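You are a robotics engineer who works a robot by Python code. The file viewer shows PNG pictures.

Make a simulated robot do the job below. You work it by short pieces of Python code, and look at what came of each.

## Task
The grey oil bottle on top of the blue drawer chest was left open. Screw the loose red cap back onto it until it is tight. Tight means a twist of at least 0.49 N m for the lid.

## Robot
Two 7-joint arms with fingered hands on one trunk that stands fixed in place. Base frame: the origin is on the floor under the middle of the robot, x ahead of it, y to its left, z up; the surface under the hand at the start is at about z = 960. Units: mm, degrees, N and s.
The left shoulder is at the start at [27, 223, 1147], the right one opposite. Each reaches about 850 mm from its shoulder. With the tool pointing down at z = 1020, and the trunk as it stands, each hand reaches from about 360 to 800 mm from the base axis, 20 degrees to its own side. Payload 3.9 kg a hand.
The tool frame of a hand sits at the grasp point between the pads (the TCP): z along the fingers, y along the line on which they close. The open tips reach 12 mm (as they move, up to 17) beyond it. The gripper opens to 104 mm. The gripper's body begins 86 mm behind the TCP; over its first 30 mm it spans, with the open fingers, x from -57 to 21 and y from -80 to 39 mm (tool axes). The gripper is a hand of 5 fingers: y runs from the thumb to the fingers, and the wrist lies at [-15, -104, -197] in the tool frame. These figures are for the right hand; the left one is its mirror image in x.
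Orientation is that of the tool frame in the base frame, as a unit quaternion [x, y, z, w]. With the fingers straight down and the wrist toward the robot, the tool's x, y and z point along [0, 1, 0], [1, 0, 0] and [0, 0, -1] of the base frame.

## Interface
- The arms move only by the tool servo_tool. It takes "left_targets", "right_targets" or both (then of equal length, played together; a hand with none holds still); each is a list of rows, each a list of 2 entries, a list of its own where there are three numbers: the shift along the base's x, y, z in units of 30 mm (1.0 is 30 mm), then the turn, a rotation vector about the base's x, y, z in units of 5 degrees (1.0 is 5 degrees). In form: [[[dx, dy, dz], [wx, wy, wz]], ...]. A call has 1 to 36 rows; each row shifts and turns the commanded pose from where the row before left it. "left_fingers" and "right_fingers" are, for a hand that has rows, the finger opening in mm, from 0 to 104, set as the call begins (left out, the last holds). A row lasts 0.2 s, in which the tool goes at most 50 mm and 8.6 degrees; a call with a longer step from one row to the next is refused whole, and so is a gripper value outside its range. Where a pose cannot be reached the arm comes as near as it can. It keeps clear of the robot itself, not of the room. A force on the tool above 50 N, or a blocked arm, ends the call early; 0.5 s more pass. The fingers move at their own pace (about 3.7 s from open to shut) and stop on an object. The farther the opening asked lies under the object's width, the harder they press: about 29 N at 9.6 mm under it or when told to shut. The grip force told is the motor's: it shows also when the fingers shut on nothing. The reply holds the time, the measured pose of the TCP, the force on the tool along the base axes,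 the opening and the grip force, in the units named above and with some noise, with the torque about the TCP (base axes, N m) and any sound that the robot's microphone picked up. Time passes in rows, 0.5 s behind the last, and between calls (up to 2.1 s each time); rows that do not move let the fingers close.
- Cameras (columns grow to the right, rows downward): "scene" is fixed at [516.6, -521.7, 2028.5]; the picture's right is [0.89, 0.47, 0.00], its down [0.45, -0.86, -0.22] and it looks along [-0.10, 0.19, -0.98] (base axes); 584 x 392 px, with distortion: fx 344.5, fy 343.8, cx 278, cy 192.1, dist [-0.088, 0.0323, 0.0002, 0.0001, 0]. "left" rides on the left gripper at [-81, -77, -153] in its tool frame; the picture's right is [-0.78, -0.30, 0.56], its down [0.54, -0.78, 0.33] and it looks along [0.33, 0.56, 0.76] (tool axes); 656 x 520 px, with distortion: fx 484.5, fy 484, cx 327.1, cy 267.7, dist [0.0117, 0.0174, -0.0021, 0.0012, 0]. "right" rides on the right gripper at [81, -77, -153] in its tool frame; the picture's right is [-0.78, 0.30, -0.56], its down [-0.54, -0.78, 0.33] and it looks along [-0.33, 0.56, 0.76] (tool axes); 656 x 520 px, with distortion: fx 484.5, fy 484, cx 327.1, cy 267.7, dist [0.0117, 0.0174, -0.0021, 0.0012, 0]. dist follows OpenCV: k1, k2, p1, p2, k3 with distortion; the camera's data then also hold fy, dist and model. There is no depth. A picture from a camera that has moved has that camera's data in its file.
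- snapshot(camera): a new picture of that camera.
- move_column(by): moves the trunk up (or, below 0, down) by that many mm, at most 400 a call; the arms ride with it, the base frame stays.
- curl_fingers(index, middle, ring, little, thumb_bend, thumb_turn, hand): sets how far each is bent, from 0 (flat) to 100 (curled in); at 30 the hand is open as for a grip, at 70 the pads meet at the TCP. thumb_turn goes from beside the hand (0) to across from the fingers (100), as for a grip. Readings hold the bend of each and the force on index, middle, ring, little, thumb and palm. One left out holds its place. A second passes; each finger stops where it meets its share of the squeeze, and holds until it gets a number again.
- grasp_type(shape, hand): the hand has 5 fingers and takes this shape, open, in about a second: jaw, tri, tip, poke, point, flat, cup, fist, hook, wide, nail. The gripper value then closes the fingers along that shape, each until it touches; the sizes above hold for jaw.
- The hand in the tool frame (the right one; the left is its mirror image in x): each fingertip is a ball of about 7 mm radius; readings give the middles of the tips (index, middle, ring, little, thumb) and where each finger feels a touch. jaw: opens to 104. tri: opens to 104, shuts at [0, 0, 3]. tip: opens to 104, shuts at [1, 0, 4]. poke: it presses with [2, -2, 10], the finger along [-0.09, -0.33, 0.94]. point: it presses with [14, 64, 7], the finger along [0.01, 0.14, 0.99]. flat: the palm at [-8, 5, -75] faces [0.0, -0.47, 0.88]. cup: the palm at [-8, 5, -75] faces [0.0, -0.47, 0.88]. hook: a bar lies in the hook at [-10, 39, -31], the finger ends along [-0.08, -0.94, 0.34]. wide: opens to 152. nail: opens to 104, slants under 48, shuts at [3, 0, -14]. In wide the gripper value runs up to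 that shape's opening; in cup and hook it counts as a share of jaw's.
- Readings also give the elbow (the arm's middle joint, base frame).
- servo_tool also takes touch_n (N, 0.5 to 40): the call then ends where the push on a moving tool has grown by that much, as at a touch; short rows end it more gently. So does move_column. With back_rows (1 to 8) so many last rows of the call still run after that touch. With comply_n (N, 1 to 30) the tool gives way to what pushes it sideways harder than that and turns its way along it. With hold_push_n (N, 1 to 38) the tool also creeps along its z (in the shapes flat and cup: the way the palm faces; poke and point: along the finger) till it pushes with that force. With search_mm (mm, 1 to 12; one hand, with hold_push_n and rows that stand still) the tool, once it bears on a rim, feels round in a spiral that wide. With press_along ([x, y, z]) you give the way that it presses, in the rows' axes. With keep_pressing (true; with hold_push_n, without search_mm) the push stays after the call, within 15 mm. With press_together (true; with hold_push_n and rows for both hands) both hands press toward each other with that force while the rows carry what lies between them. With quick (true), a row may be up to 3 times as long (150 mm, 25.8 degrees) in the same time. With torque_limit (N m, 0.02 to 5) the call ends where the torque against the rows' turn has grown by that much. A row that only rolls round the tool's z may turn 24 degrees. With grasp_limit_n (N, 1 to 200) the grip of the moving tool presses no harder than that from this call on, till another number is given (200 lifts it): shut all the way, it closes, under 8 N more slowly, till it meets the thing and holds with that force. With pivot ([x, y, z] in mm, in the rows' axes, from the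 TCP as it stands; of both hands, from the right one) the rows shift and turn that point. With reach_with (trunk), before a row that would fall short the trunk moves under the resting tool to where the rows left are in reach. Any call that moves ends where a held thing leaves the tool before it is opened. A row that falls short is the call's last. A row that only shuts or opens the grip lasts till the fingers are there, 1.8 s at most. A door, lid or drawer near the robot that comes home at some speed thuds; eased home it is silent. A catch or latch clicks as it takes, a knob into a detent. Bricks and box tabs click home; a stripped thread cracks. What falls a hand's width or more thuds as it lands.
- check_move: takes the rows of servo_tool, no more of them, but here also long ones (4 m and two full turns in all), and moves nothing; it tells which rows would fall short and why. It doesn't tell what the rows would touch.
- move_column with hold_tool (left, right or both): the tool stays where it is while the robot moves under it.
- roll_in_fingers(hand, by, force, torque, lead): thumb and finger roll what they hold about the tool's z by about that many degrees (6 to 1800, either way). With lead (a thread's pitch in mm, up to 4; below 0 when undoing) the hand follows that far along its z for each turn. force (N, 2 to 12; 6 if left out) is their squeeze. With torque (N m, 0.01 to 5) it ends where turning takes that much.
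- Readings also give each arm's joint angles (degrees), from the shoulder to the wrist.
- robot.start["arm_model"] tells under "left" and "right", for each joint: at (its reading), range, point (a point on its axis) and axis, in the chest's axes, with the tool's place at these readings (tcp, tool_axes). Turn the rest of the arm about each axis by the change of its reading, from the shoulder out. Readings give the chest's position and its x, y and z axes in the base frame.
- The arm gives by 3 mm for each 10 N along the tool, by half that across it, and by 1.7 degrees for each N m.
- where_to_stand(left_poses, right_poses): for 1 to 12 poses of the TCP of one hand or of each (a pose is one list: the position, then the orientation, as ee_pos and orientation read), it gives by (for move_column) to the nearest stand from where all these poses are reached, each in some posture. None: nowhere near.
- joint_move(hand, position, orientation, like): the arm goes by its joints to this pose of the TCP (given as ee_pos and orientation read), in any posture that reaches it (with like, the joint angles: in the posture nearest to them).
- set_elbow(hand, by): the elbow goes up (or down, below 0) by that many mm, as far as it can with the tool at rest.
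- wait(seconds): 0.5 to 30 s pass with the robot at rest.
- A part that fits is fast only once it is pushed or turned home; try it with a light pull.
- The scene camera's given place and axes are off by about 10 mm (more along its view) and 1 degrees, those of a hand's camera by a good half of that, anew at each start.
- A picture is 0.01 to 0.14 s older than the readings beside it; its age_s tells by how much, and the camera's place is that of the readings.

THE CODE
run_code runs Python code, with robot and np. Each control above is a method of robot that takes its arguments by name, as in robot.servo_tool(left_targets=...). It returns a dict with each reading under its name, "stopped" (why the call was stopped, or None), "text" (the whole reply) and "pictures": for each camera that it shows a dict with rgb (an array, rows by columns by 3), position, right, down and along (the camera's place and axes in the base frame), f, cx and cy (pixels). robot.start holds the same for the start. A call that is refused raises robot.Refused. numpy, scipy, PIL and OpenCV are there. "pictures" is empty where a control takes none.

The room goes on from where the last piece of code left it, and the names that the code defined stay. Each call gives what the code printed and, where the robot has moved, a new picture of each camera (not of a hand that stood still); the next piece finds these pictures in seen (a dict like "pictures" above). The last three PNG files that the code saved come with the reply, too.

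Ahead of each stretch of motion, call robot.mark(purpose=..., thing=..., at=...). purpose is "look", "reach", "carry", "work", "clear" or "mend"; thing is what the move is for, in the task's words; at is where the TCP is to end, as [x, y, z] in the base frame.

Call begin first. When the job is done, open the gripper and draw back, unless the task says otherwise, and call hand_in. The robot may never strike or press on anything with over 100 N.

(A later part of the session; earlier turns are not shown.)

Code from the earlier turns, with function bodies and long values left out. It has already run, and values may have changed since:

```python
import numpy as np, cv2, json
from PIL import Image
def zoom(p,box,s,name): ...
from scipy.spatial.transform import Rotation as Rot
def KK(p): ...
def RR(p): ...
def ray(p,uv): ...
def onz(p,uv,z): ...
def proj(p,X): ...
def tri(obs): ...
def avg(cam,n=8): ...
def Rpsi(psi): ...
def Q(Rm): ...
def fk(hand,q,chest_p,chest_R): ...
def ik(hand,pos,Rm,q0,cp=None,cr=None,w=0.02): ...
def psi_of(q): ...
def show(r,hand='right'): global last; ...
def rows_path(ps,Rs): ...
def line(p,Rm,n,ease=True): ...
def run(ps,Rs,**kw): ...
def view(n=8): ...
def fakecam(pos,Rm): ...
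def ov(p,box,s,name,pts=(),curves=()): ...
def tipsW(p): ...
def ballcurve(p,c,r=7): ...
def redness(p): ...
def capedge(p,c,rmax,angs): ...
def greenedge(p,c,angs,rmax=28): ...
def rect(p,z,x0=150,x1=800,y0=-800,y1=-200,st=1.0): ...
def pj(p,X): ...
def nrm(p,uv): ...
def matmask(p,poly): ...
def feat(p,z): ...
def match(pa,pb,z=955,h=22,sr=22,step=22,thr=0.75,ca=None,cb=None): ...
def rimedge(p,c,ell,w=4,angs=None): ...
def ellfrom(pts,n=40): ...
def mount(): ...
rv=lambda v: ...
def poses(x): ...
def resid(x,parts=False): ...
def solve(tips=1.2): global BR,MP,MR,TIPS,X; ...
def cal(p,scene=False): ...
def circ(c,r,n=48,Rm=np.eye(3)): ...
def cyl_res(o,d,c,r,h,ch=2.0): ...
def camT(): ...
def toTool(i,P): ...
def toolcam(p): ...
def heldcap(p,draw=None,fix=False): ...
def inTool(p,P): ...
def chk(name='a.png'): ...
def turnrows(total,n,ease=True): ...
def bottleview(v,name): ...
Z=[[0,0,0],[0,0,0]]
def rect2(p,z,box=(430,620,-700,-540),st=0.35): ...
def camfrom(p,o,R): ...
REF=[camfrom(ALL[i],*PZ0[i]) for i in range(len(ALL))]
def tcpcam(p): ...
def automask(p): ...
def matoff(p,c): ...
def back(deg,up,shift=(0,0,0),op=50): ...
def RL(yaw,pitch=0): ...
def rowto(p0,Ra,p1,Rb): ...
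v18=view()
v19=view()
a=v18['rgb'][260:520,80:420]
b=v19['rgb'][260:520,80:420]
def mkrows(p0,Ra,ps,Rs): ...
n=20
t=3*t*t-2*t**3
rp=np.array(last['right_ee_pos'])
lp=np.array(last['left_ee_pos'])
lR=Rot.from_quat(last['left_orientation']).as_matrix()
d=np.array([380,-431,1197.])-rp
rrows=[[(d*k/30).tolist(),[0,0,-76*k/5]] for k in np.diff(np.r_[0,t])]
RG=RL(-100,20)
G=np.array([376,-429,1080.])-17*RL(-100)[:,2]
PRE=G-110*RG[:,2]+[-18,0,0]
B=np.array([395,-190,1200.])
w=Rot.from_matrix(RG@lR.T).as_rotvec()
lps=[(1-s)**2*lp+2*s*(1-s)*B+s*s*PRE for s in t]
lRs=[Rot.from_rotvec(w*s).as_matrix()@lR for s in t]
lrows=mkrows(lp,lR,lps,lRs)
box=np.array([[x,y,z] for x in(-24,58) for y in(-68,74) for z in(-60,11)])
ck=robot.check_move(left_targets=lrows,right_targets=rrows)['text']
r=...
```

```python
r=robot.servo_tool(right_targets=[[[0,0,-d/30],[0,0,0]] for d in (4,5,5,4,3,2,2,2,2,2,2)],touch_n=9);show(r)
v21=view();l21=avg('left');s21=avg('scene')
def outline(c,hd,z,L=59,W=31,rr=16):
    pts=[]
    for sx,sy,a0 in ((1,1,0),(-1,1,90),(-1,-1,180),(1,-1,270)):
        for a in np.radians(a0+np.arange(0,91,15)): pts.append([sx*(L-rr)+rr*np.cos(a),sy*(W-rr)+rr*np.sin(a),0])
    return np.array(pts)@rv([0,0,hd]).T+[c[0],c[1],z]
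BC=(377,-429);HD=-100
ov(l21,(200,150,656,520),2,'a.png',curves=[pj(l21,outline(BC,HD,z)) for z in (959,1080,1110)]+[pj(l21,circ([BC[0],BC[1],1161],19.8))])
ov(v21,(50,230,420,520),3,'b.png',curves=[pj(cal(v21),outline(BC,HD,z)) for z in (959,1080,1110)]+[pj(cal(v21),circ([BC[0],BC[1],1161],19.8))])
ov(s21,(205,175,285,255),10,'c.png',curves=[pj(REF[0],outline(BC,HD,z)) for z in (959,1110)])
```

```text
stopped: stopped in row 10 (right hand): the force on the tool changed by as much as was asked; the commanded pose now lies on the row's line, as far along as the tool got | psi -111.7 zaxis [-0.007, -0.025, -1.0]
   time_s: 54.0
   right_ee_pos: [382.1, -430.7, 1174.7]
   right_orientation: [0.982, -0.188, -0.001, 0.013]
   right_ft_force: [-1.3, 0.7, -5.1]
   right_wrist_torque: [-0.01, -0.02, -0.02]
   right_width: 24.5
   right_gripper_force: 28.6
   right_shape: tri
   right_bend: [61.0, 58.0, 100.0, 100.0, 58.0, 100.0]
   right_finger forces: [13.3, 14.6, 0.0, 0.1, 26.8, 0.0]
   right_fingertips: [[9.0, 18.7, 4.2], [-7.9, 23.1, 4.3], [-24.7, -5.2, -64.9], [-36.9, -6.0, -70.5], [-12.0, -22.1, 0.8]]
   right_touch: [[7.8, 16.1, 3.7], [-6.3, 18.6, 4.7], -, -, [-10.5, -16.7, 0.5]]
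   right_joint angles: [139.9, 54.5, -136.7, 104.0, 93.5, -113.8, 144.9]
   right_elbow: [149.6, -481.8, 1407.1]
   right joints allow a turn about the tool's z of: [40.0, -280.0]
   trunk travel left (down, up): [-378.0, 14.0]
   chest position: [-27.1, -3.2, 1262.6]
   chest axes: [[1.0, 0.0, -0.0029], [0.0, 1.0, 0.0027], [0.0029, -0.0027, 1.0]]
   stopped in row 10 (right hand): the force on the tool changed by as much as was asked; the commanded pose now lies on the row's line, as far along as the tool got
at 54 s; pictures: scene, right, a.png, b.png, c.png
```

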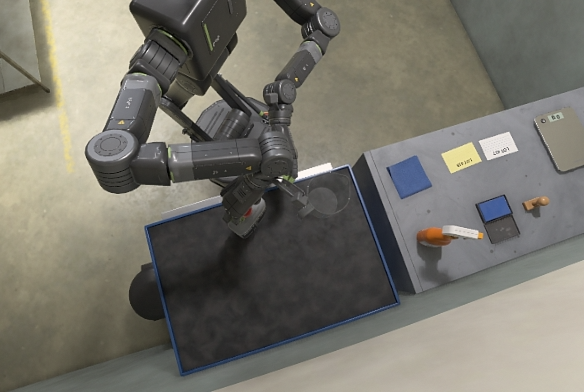

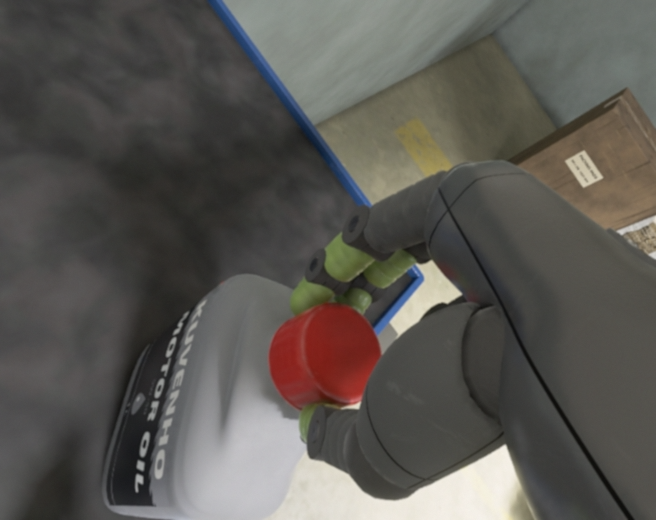

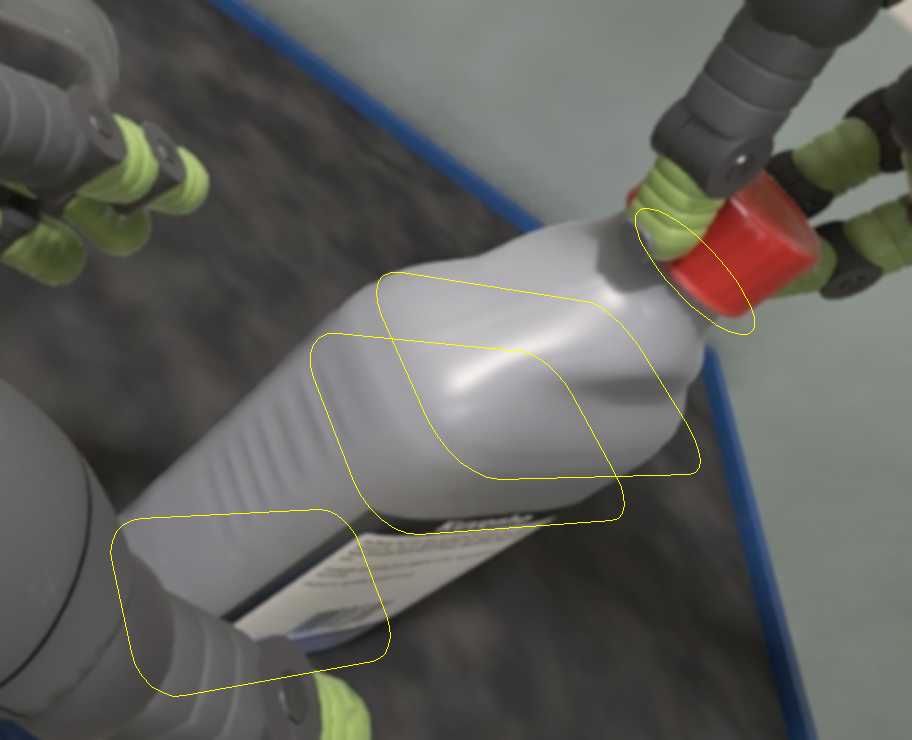

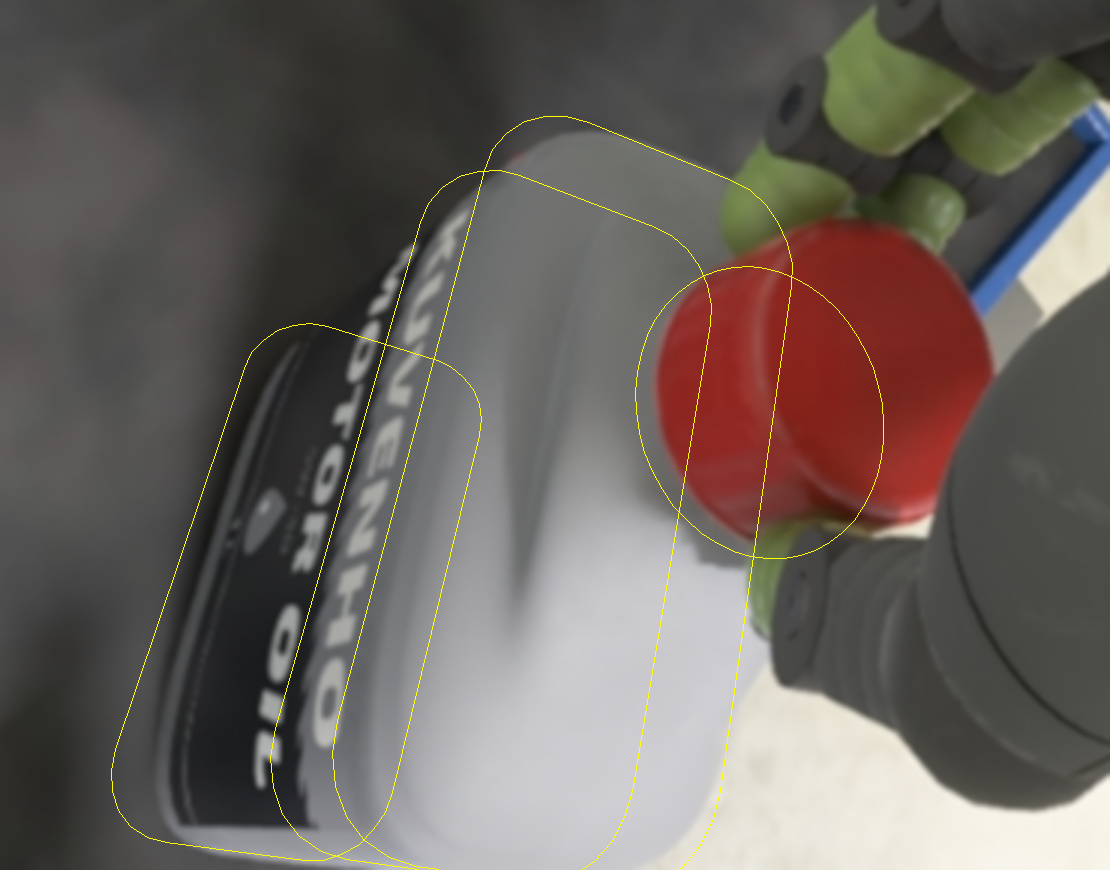

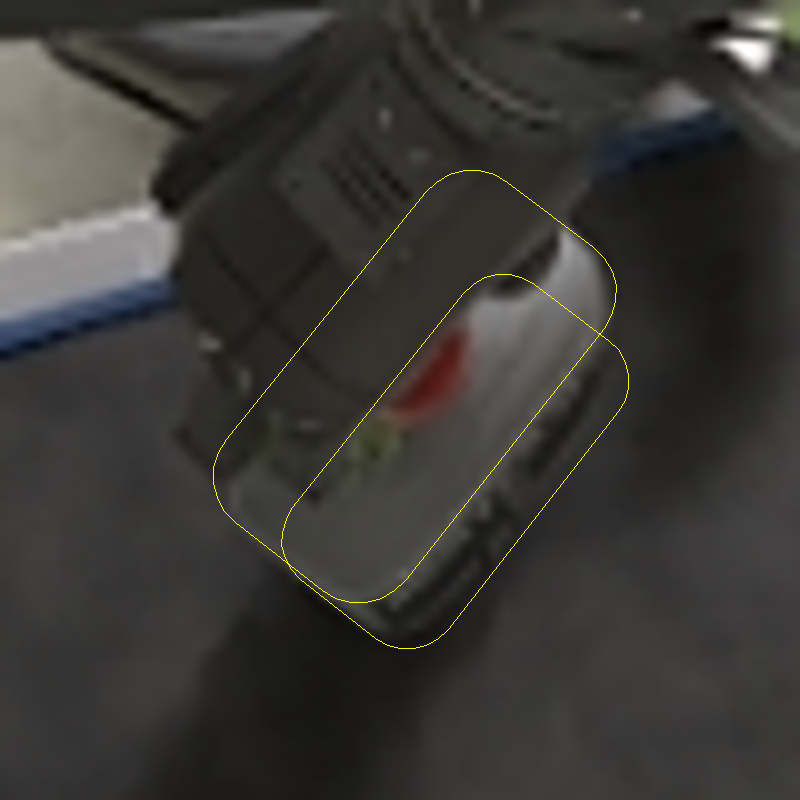

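```python
lp=np.array(last['left_ee_pos']);G=np.array([377.5,-416.5,1074.]);B=np.array([391,-362,1094.])
n=7;t=np.arange(1,n+1)/n;t=3*t*t-2*t**3
lrows=mkrows(lp,RG,[(1-s)**2*lp+2*s*(1-s)*B+s*s*G for s in t],[RG]*n)
rrows=[[[0,0,-0.9/30],[0,0,0]]]*3+[Z]*(n-3)
ck=robot.check_move(left_targets=lrows,right_targets=rrows)['text'];print(ck)
if ck.startswith('every row'):
    robot.mark(purpose='reach',thing='grey oil bottle',at=G.tolist())
    r=robot.servo_tool(left_targets=lrows,right_targets=rrows);show(r);show(r,'left')
    v22=view();l22=avg('left');zoom(l22,(0,0,656,520),2,'a.png')
```

```text
every row is in reach
left fingertips at the last pose, as now bent (base frame): [[430.0, -430.0, 1078.0], [431.0, -425.0, 1062.0], [434.0, -416.0, 1048.0], [436.0, -394.0, 1040.0], [321.0, -409.0, 1073.0]]
right fingertips at the last pose, as now bent (base frame): [[382.0, -452.0, 1167.0], [365.0, -449.0, 1167.0], [360.0, -415.0, 1236.0], [349.0, -410.0, 1240.0], [378.0, -406.0, 1169.0]]
stopped: None | psi -111.7 zaxis [-0.005, -0.026, -1.0]
   time_s: 55.9
   right_ee_pos: [379.4, -430.2, 1173.4]
   right_orientation: [0.982, -0.188, 0.0, 0.013]
   right_ft_force: [-1.3, 1.0, 1.0]
   right_wrist_torque: [-0.01, 0.01, 0.0]
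   right_width: 25.4
   right_gripper_force: 28.6
   right_shape: tri
   right_bend: [61.0, 58.0, 100.0, 100.0, 58.0, 100.0]
   right_finger forces: [14.1, 15.9, 0.0, 0.0, 28.1, 0.1]
   right_fingertips: [[9.0, 18.7, 4.2], [-6.6, 23.1, 3.0], [-24.7, -5.2, -64.9], [-36.9, -6.0, -70.5], [-10.9, -22.9, 1.2]]
   right_touch: [[7.0, 16.7, 4.2], [-7.2, 18.6, 2.6], -, -, [-9.7, -18.0, 0.6]]
   right_joint angles: [139.7, 54.4, -136.7, 103.9, 93.5, -113.7, 144.9]
   right_elbow: [151.1, -484.1, 1407.2]
   right joints allow a turn about the tool's z of: [40.0, -280.0]
   trunk travel left (down, up): [-378.0, 14.0]
   chest position: [-28.4, -4.0, 1262.8]
   chest axes: [[1.0, 0.0, -0.0022], [0.0, 1.0, 0.0025], [0.0022, -0.0025, 1.0]]
stopped: None | psi -9.7 zaxis [-0.159, -0.927, -0.341]
   time_s: 55.9
   left_ee_pos: [375.8, -415.0, 1073.7]
   left_orientation: [0.626, 0.528, -0.439, 0.37]
   left_ft_force: [-0.2, 0.6, -0.4]
   left_wrist_torque: [-0.01, -0.03, -0.03]
   left_width: 94.3
   left_gripper_force: 0.0
   left_shape: jaw
   left_bend: [33.0, 33.0, 33.0, 34.0, 35.0, 98.0]
   left_finger forces: [0.0, 0.1, 0.0, 0.0, 0.0, 0.0]
   left_fingertips: [[-6.1, 55.4, 3.9], [11.3, 55.2, 4.3], [27.8, 56.4, 0.6], [43.5, 54.9, -17.5], [0.5, -55.2, 3.3]]
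   left_joint angles: [63.0, -19.5, -87.4, 70.2, 6.1, -32.4, 137.2]
   left_elbow: [282.0, 92.5, 1126.5]
   left joints allow a turn about the tool's z of: [30.0, -20.0]
   trunk travel left (down, up): [-378.0, 14.0]
   chest position: [-28.4, -4.0, 1262.8]
   chest axes: [[1.0, 0.0, -0.0022], [0.0, 1.0, 0.0025], [0.0022, -0.0025, 1.0]]
at 56 s; pictures: scene, left, a.png
```

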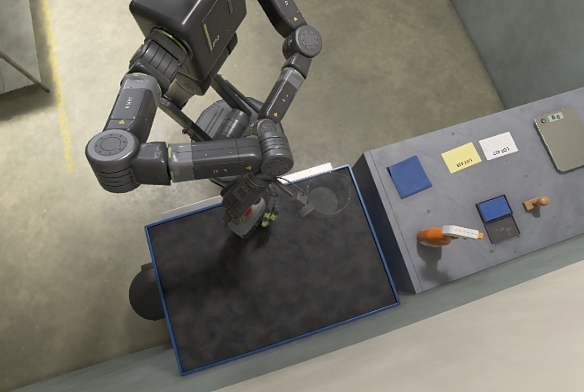

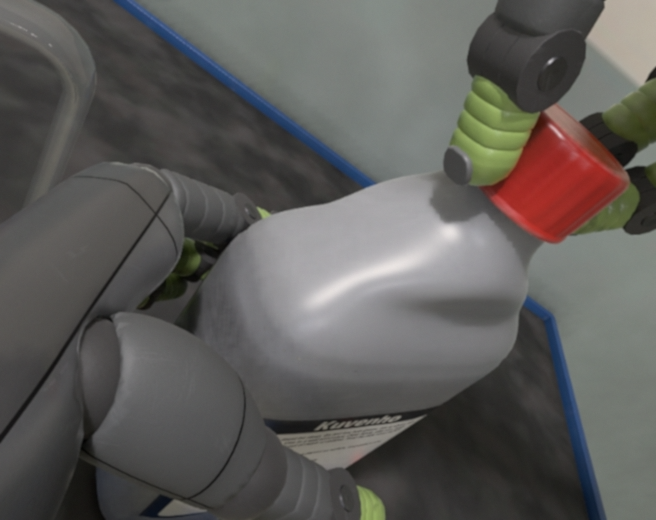

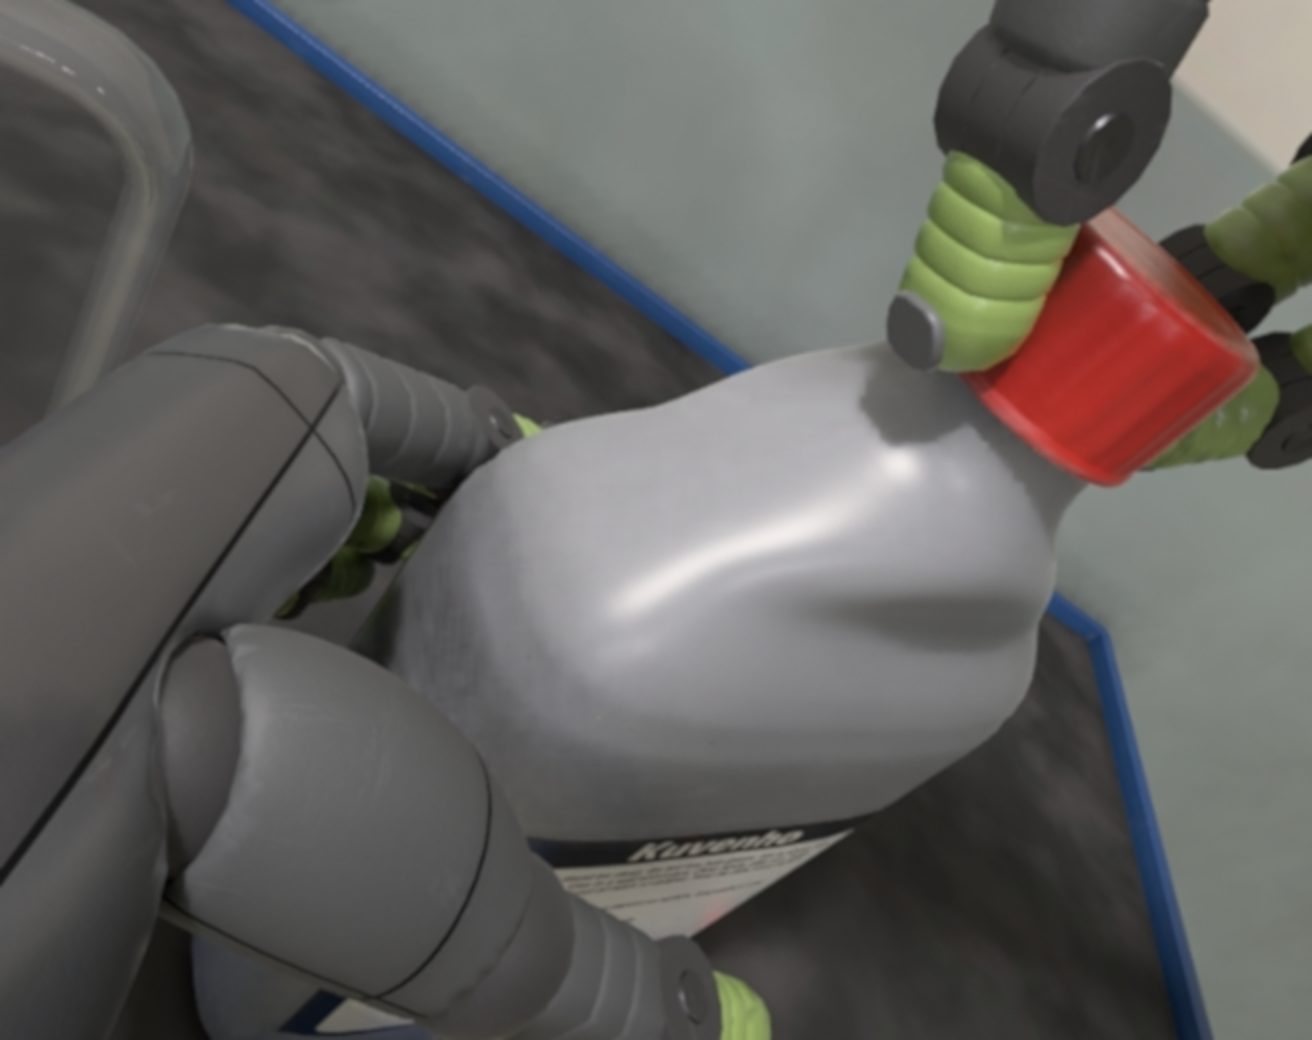

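```python
r=robot.servo_tool(left_targets=[Z]*7,left_fingers=42);show(r);show(r,'left')
v23=view();l23=avg('left');zoom(l23,(0,0,656,520),2,'a.png')
print(robot.check_move(right_targets=[[[0,0,0],[0,0,-1]]]*10)['text'])
```

```text
stopped: None | psi -111.5 zaxis [-0.005, -0.028, -1.0]
   time_s: 58.7
   right_ee_pos: [379.5, -430.5, 1173.4]
   right_orientation: [0.982, -0.186, 0.0, 0.014]
   right_ft_force: [-0.7, 0.9, 0.8]
   right_mean force: [-0.74, 0.86, 0.6]
   right_wrist_torque: [0.0, 0.01, 0.04]
   right_width: 25.4
   right_gripper_force: 28.6
   right_shape: tri
   right_bend: [61.0, 58.0, 100.0, 100.0, 58.0, 100.0]
   right_finger forces: [14.0, 15.4, 0.0, 0.1, 28.5, 0.0]
   right_fingertips: [[9.0, 18.7, 4.2], [-8.0, 23.1, 3.1], [-24.7, -5.2, -64.9], [-36.9, -6.0, -70.5], [-10.9, -22.9, 1.2]]
   right_touch: [[6.6, 16.3, 3.7], [-6.7, 18.2, 3.6], -, -, [-10.1, -17.7, 0.5]]
   right_joint angles: [139.8, 54.4, -136.7, 104.0, 93.5, -113.7, 144.9]
   right_elbow: [151.9, -485.3, 1409.3]
   trunk travel left (down, up): [-378.0, 14.0]
   chest position: [-28.2, -4.3, 1262.8]
   chest axes: [[1.0, 0.0, -0.0024], [0.0, 1.0, 0.0028], [0.0024, -0.0028, 1.0]]
stopped: None | psi -9.6 zaxis [-0.157, -0.927, -0.341]
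   time_s: 58.7
   left_ee_pos: [375.7, -415.0, 1074.0]
   left_orientation: [0.626, 0.528, -0.438, 0.371]
   left_ft_force: [1.9, -1.5, 0.0]
   left_mean force: [0.51, -0.38, -0.11]
   left_wrist_torque: [0.0, -0.07, 0.04]
   left_width: 49.0
   left_gripper_force: 22.8
   left_shape: jaw
   left_bend: [49.0, 49.0, 50.0, 52.0, 54.0, 100.0]
   left_finger forces: [11.6, 7.3, 2.8, 0.0, 20.3, 0.1]
   left_fingertips: [[-6.1, 33.3, 3.6], [10.5, 34.2, 3.3], [28.1, 34.0, -0.6], [43.7, 32.4, -11.9], [-0.5, -32.1, 2.7]]
   left_touch: [[-5.6, 30.2, 4.1], [10.4, 30.4, 3.6], [26.8, 27.9, 1.0], -, [-0.4, -27.0, 2.5]]
   left_joint angles: [63.0, -19.4, -87.4, 70.4, 5.9, -32.6, 137.2]
   left_elbow: [278.6, 93.8, 1126.6]
   left joints allow a turn about the tool's z of: [30.0, -20.0]
   trunk travel left (down, up): [-378.0, 14.0]
   chest position: [-28.2, -4.3, 1262.8]
   chest axes: [[1.0, 0.0, -0.0024], [0.0, 1.0, 0.0028], [0.0024, -0.0028, 1.0]]
right hand would fall short: row 10 (row 10: joint 3, 6, 7 at its end (1 is at the shoulder); short by 1.0 mm and 5.0 degrees; another posture of the arm reaches the last pose; with reach_with the robot looks for a place from which the rows are in reach)
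right fingertips at the last pose, as now bent (base frame): [[365.0, -445.0, 1167.0], [356.0, -430.0, 1168.0], [379.0, -404.0, 1236.0], [376.0, -393.0, 1240.0], [399.0, -413.0, 1169.0]]
at 59 s; pictures: scene, left, a.png
```

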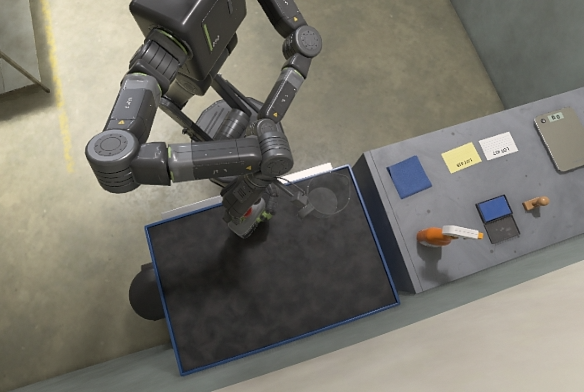

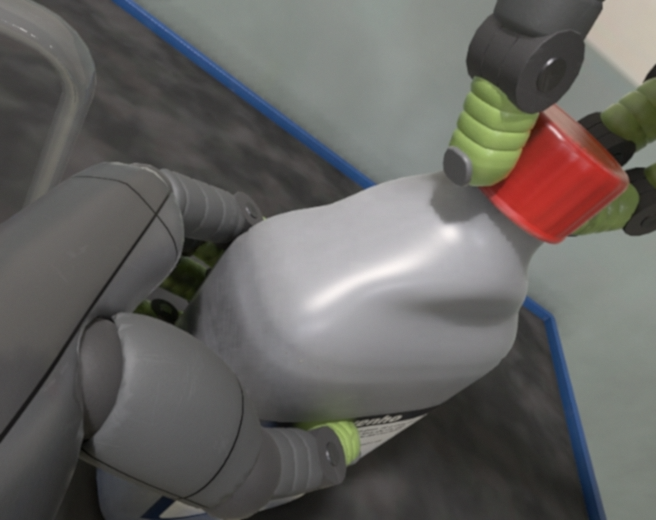

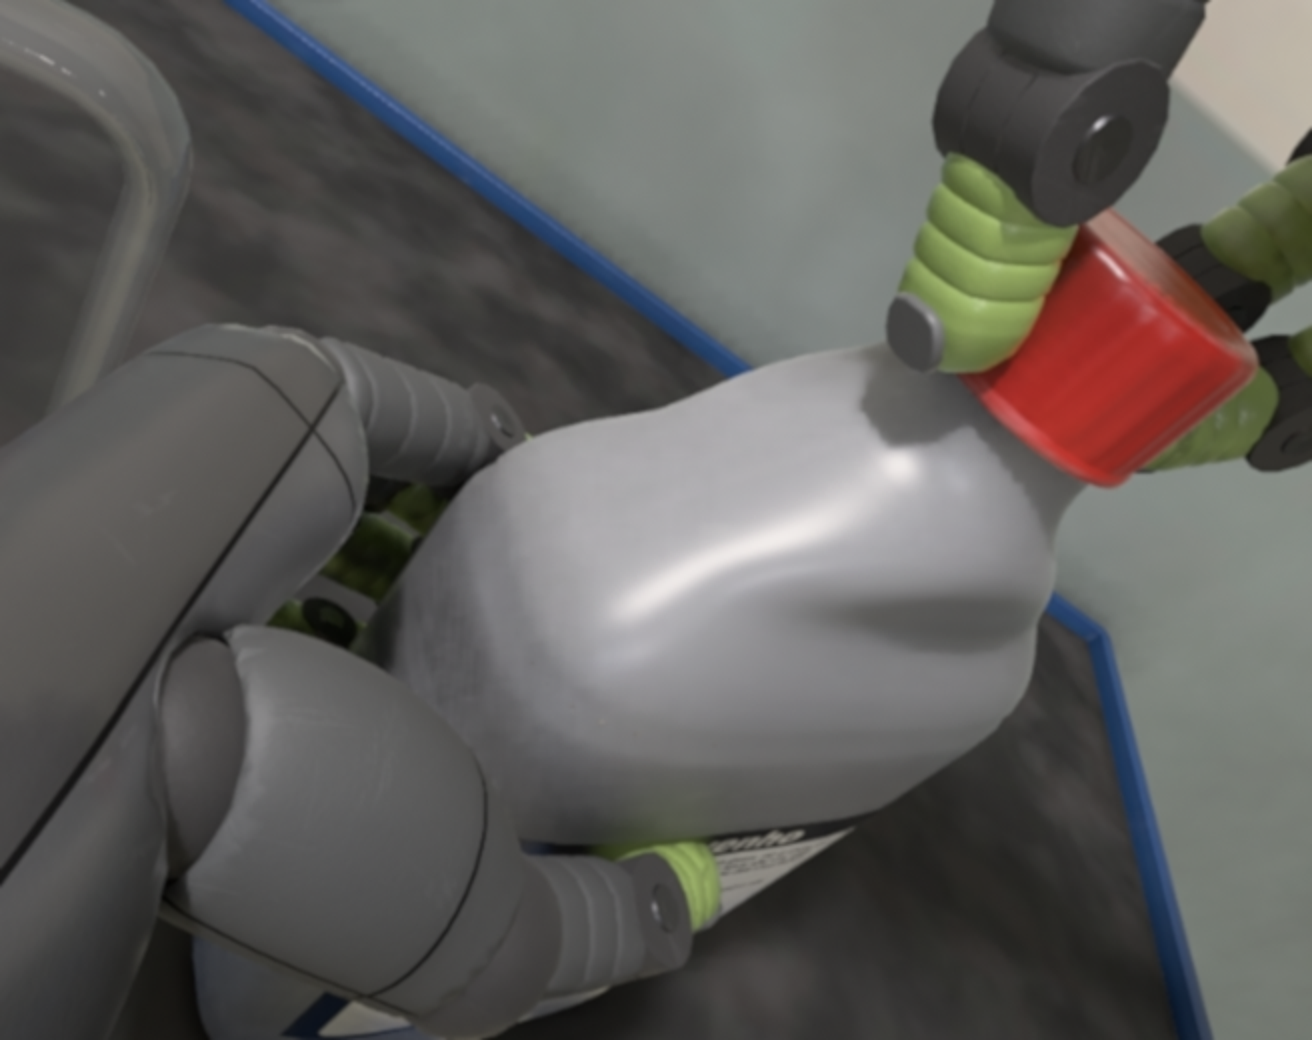

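```python
robot.mark(purpose='work',thing='red cap',at=[379,-432,1173])
def twist(deg,n,piv,lim,**kw):
    Rm=Rot.from_quat(last['right_orientation']).as_matrix();pv=Rm@np.array([piv[0],piv[1],3.5])
    rows=[[[0,0,0],[0,0,-deg/n/5]]]*n
    r=robot.servo_tool(right_targets=rows,pivot=pv.tolist(),torque_limit=lim,**kw);show(r)
    print({k:r[k] for k in r if k in('left_ft_force','left_wrist_torque','left_finger forces','left_fingertips','left_gripper_force')});return r
r=twist(12,5,(-5,-0.3),0.7,left_targets=[Z]*5,left_fingers=30)
v24=view();l24=avg('left')
Image.fromarray(np.hstack([l23['rgb'][:500,180:],l24['rgb'][:500,180:]])).resize((1428,750),Image.BICUBIC).save('a.png')
```

```text
stopped: None | psi -122.9 zaxis [-0.012, -0.026, -1.0]
   time_s: 60.2
   right_ee_pos: [380.1, -430.7, 1173.0]
   right_orientation: [0.959, -0.283, -0.002, 0.014]
   right_ft_force: [-0.4, -2.1, -1.8]
   right_wrist_torque: [-0.06, -0.04, 0.29]
   right_width: 24.5
   right_gripper_force: 29.2
   right_shape: tri
   right_bend: [62.0, 58.0, 100.0, 100.0, 58.0, 100.0]
   right_finger forces: [16.1, 16.0, 0.0, 0.1, 28.0, 0.0]
   right_fingertips: [[9.9, 18.1, 4.1], [-7.1, 24.3, 2.1], [-24.7, -5.2, -64.9], [-36.9, -6.0, -70.5], [-14.1, -22.2, 0.6]]
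   right_touch: [[7.5, 15.9, 3.8], [-7.2, 20.0, 3.2], -, -, [-11.6, -17.3, 1.1]]
   right_joint angles: [137.9, 52.1, -137.0, 98.8, 99.3, -115.8, 153.2]
   right_elbow: [164.6, -476.4, 1408.1]
   right joints allow a turn about the tool's z of: [30.0, -280.0]
   trunk travel left (down, up): [-378.0, 14.0]
   chest position: [-27.5, -3.4, 1262.8]
   chest axes: [[1.0, -0.0001, -0.0027], [0.0001, 1.0, 0.0031], [0.0027, -0.0031, 1.0]]
{'left_ft_force': [0.9, 2.0, 0.1], 'left_wrist_torque': [-0.04, -0.07, -0.3], 'left_gripper_force': 28.8, 'left_finger forces': [14.2, 9.4, 4.2, 0.8, 28.2, 0.1], 'left_fingertips': [[-6.1, 33.3, 3.6], [10.5, 34.2, 3.3], [28.1, 34.0, -0.6], [43.4, 31.8, -12.1], [-0.1, -30.0, 2.7]]}
at 60 s; pictures: scene, right, left, a.png
```

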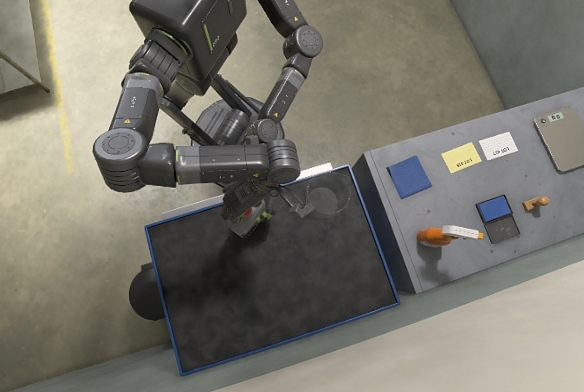

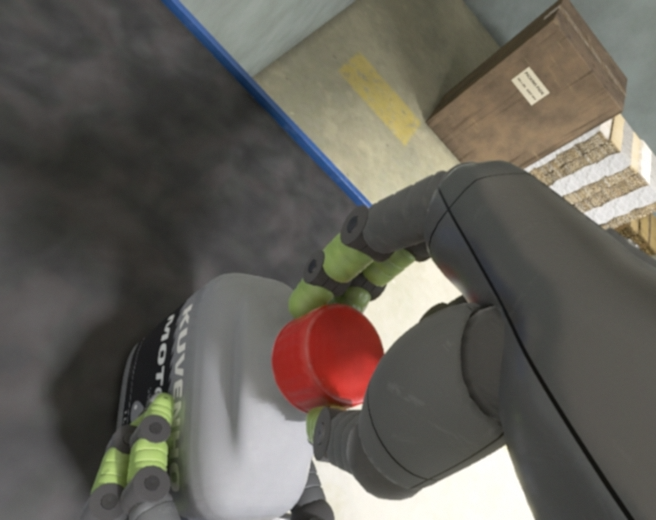

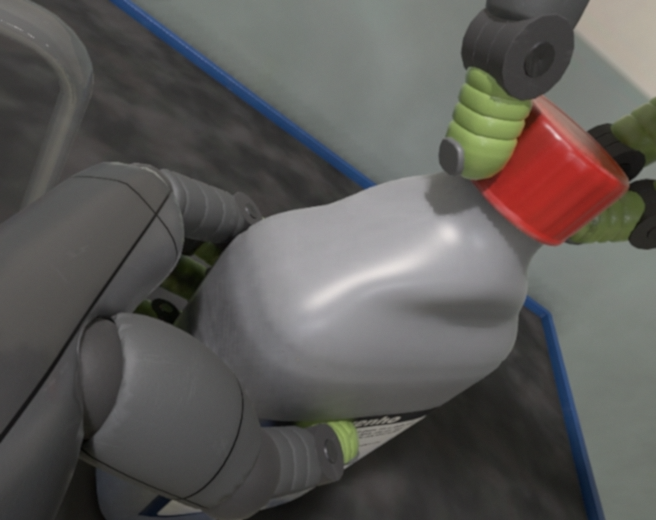

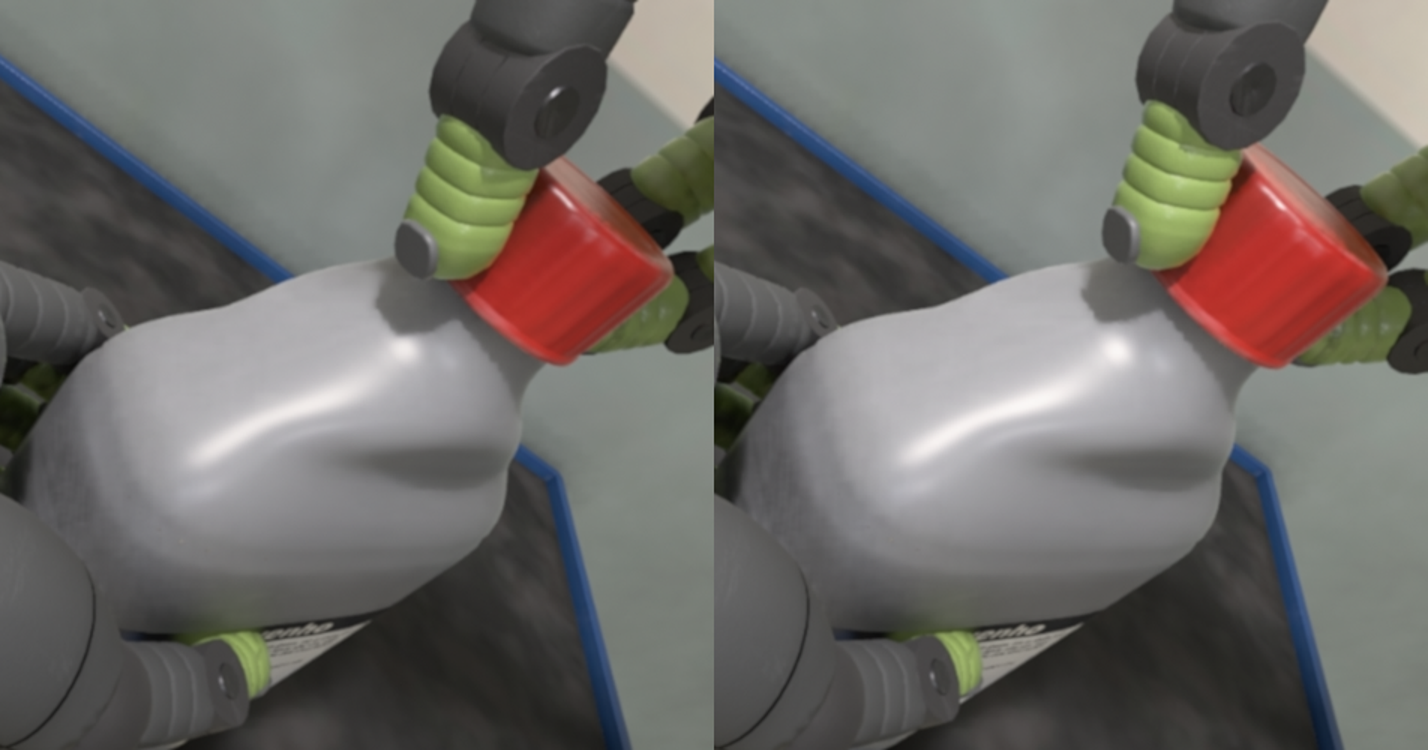

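```python
r=twist(13,6,(-5.5,-0.5),0.42)
v25=view();l25=avg('left')
Image.fromarray(np.hstack([l24['rgb'][:300,400:],l25['rgb'][:300,400:]])).resize((1536,900),Image.BICUBIC).save('a.png')
```

```text
stopped: None | psi -135.3 zaxis [-0.018, -0.023, -1.0]
   time_s: 61.9
   right_ee_pos: [381.1, -431.8, 1172.9]
   right_orientation: [0.923, -0.385, -0.004, 0.014]
   right_ft_force: [-0.8, -1.8, -1.2]
   right_wrist_torque: [-0.07, -0.01, 0.7]
   right_width: 24.0
   right_gripper_force: 29.0
   right_shape: tri
   right_bend: [62.0, 58.0, 100.0, 100.0, 58.0, 100.0]
   right_finger forces: [16.3, 16.2, 0.0, 0.1, 31.2, 0.0]
   right_fingertips: [[10.3, 17.6, 3.7], [-9.2, 24.3, 3.2], [-24.7, -5.2, -64.9], [-36.9, -6.0, -70.5], [-14.1, -22.2, 0.6]]
   right_touch: [[6.7, 15.5, 3.1], [-8.4, 20.5, 2.9], -, -, [-11.8, -18.2, 0.6]]
   right_joint angles: [137.8, 49.1, -140.7, 93.3, 106.8, -115.8, 161.5]
   right_elbow: [175.4, -464.4, 1418.3]
   right joints allow a turn about the tool's z of: [10.0, -290.0]
   trunk travel left (down, up): [-378.0, 14.0]
   chest position: [-26.9, -4.1, 1263.6]
   chest axes: [[1.0, 0.0, -0.0027], [0.0, 1.0, 0.003], [0.0027, -0.003, 1.0]]
{'left_ft_force': [1.9, 2.0, -0.3], 'left_wrist_torque': [-0.1, -0.06, -0.59], 'left_gripper_force': 29.5, 'left_finger forces': [14.3, 9.2, 4.6, 1.1, 29.0, 0.1], 'left_fingertips': [[-6.1, 33.3, 3.6], [11.6, 35.8, 3.8], [28.0, 35.4, -0.1], [42.7, 32.0, -12.7], [0.8, -30.5, 2.7]]}
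at 62 s; pictures: scene, right, a.png
```

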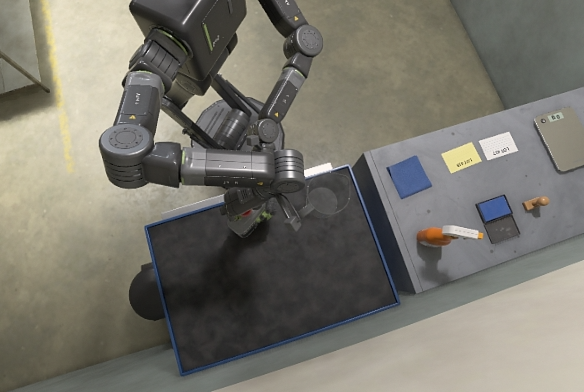

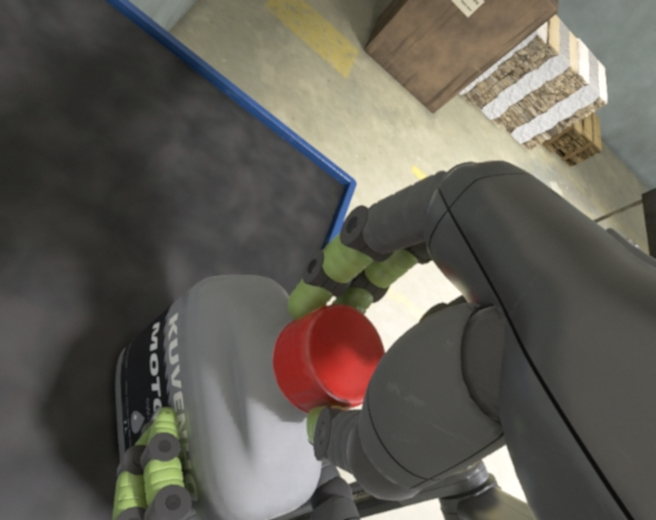

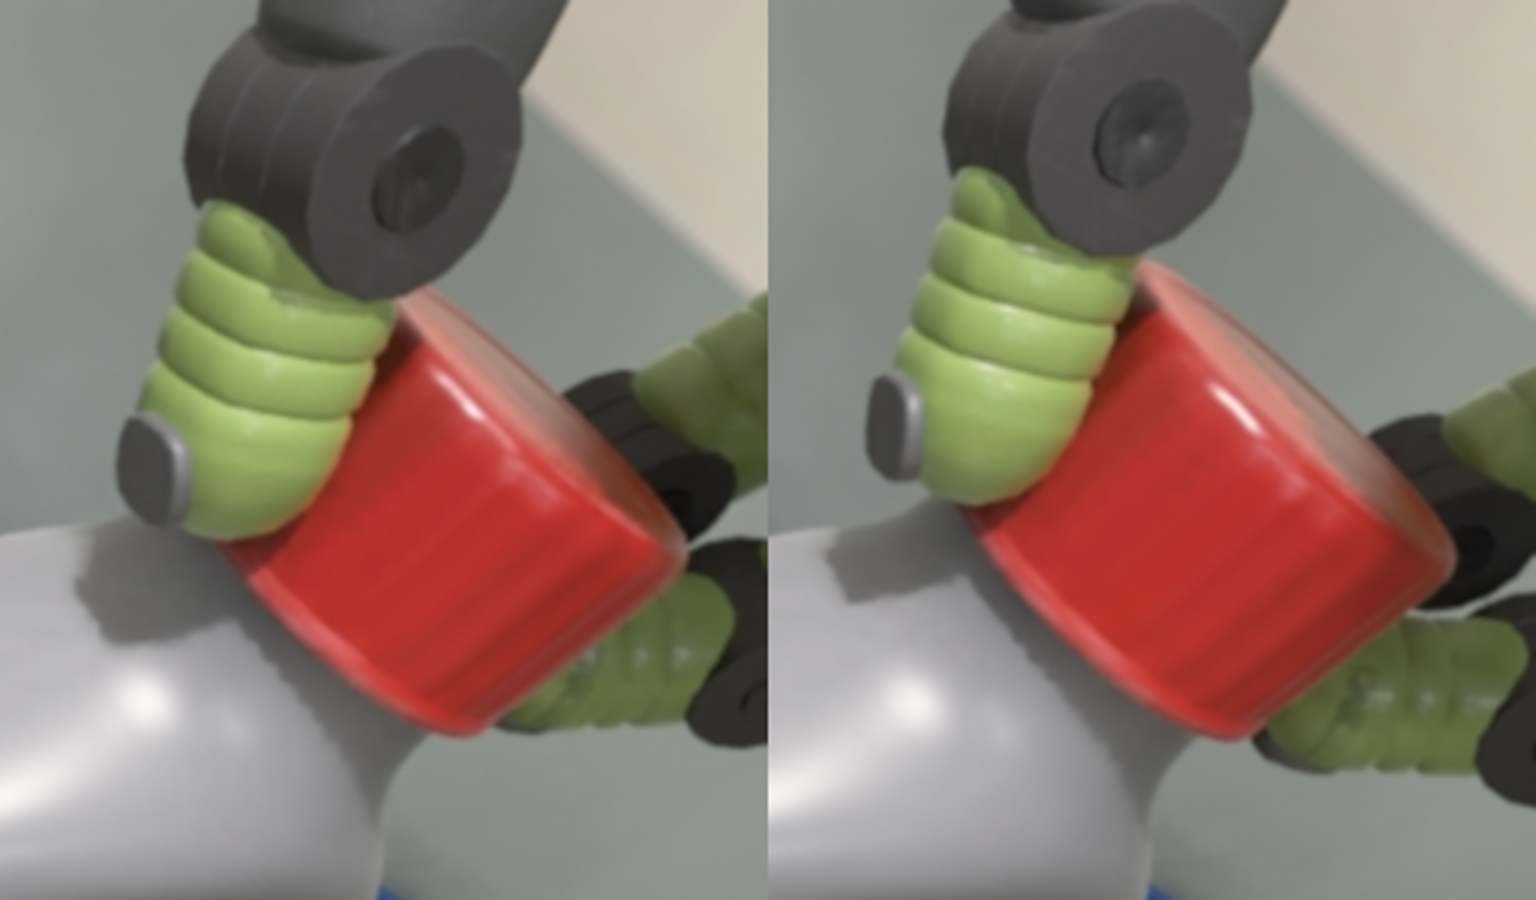

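```python
lp=np.array(last['left_ee_pos']);E=np.array([378,-200,1170.]);B=np.array([390,-335,1100.])
n=9;t=np.arange(1,n+1)/n;t=3*t*t-2*t**3
lps=[(1-s)**2*lp+2*s*(1-s)*B+s*s*E for s in t]
lrows=[Z]*4+mkrows(lp,RG,lps,[RG]*n)
print('jug clearance',min(np.hypot(max(0,np.hypot(*(q[:2]-[549,-272]))-60),max(0,q[2]-1110)) for p in lps for q in p+box@RG.T))
ck=robot.check_move(left_targets=lrows)['text'];print(ck)
if ck.startswith('every row'):
    robot.mark(purpose='clear',thing='grey oil bottle',at=E.tolist())
    r=robot.servo_tool(left_targets=lrows,left_fingers=96);show(r);show(r,'left')
    v26=view();s26=avg('scene')
    Image.fromarray(np.vstack([np.hstack([rect2(REF[2],1065),rect2(cal(v26),1065,(280,470,-510,-350))]),np.hstack([rect2(REF[0],1110),rect2(cal(s26,True),1110,(280,470,-510,-350))])])).save('a.png')
```

```text
jug clearance 20.22872183554506
every row is in reach
left fingertips at the last pose, as now bent (base frame): [[412.0, -212.0, 1174.0], [414.0, -207.0, 1158.0], [416.0, -197.0, 1143.0], [417.0, -181.0, 1134.0], [349.0, -198.0, 1168.0]]
stopped: None | psi -136.4 zaxis [-0.018, -0.021, -1.0]
   time_s: 66.1
   right_ee_pos: [378.8, -432.5, 1173.8]
   right_orientation: [0.919, -0.394, -0.004, 0.013]
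   right_ft_force: [-0.6, -0.2, 1.1]
   right_wrist_torque: [-0.1, 0.02, -0.04]
   right_width: 25.0
   right_gripper_force: 29.3
   right_shape: tri
   right_bend: [61.0, 58.0, 100.0, 100.0, 58.0, 100.0]
   right_finger forces: [13.3, 15.8, 0.0, 0.0, 26.6, 0.1]
   right_fingertips: [[8.0, 18.4, 4.9], [-9.2, 24.3, 3.2], [-24.7, -5.2, -64.9], [-36.9, -6.0, -70.5], [-12.7, -22.3, 1.8]]
   right_touch: [[5.8, 16.1, 4.0], [-8.1, 19.9, 3.3], -, -, [-10.7, -17.9, 0.0]]
   right_joint angles: [137.6, 49.3, -140.8, 92.6, 107.3, -115.9, 162.0]
   right_elbow: [172.5, -463.9, 1417.4]
   trunk travel left (down, up): [-378.0, 14.0]
   chest position: [-27.7, -3.0, 1263.4]
   chest axes: [[1.0, 0.0, -0.0023], [0.0, 1.0, 0.0017], [0.0023, -0.0017, 1.0]]
stopped: None | psi -9.8 zaxis [-0.161, -0.926, -0.341]
   time_s: 66.1
   left_ee_pos: [379.9, -199.9, 1171.7]
   left_orientation: [0.626, 0.528, -0.44, 0.369]
   left_ft_force: [-0.3, 0.5, -0.4]
   left_wrist_torque: [0.0, -0.01, 0.01]
   left_width: 95.8
   left_gripper_force: 0.1
   left_shape: jaw
   left_bend: [33.0, 33.0, 33.0, 34.0, 34.0, 98.0]
   left_finger forces: [0.0, 0.0, 0.0, 0.0, 0.0, 0.0]
   left_fingertips: [[-6.6, 54.6, 3.5], [11.4, 56.5, 3.3], [28.0, 55.5, -0.4], [42.6, 53.5, -18.1], [-0.6, -55.9, 2.3]]
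   left_joint angles: [75.6, 18.3, -83.0, 115.7, 23.2, -41.8, 135.6]
   left_elbow: [321.0, 311.3, 1188.9]
   left joints allow a turn about the tool's z of: [360.0, -150.0]
   trunk travel left (down, up): [-378.0, 14.0]
   chest position: [-27.7, -3.0, 1263.4]
   chest axes: [[1.0, 0.0, -0.0023], [0.0, 1.0, 0.0017], [0.0023, -0.0017, 1.0]]
at 66 s; pictures: scene, left, a.png
```

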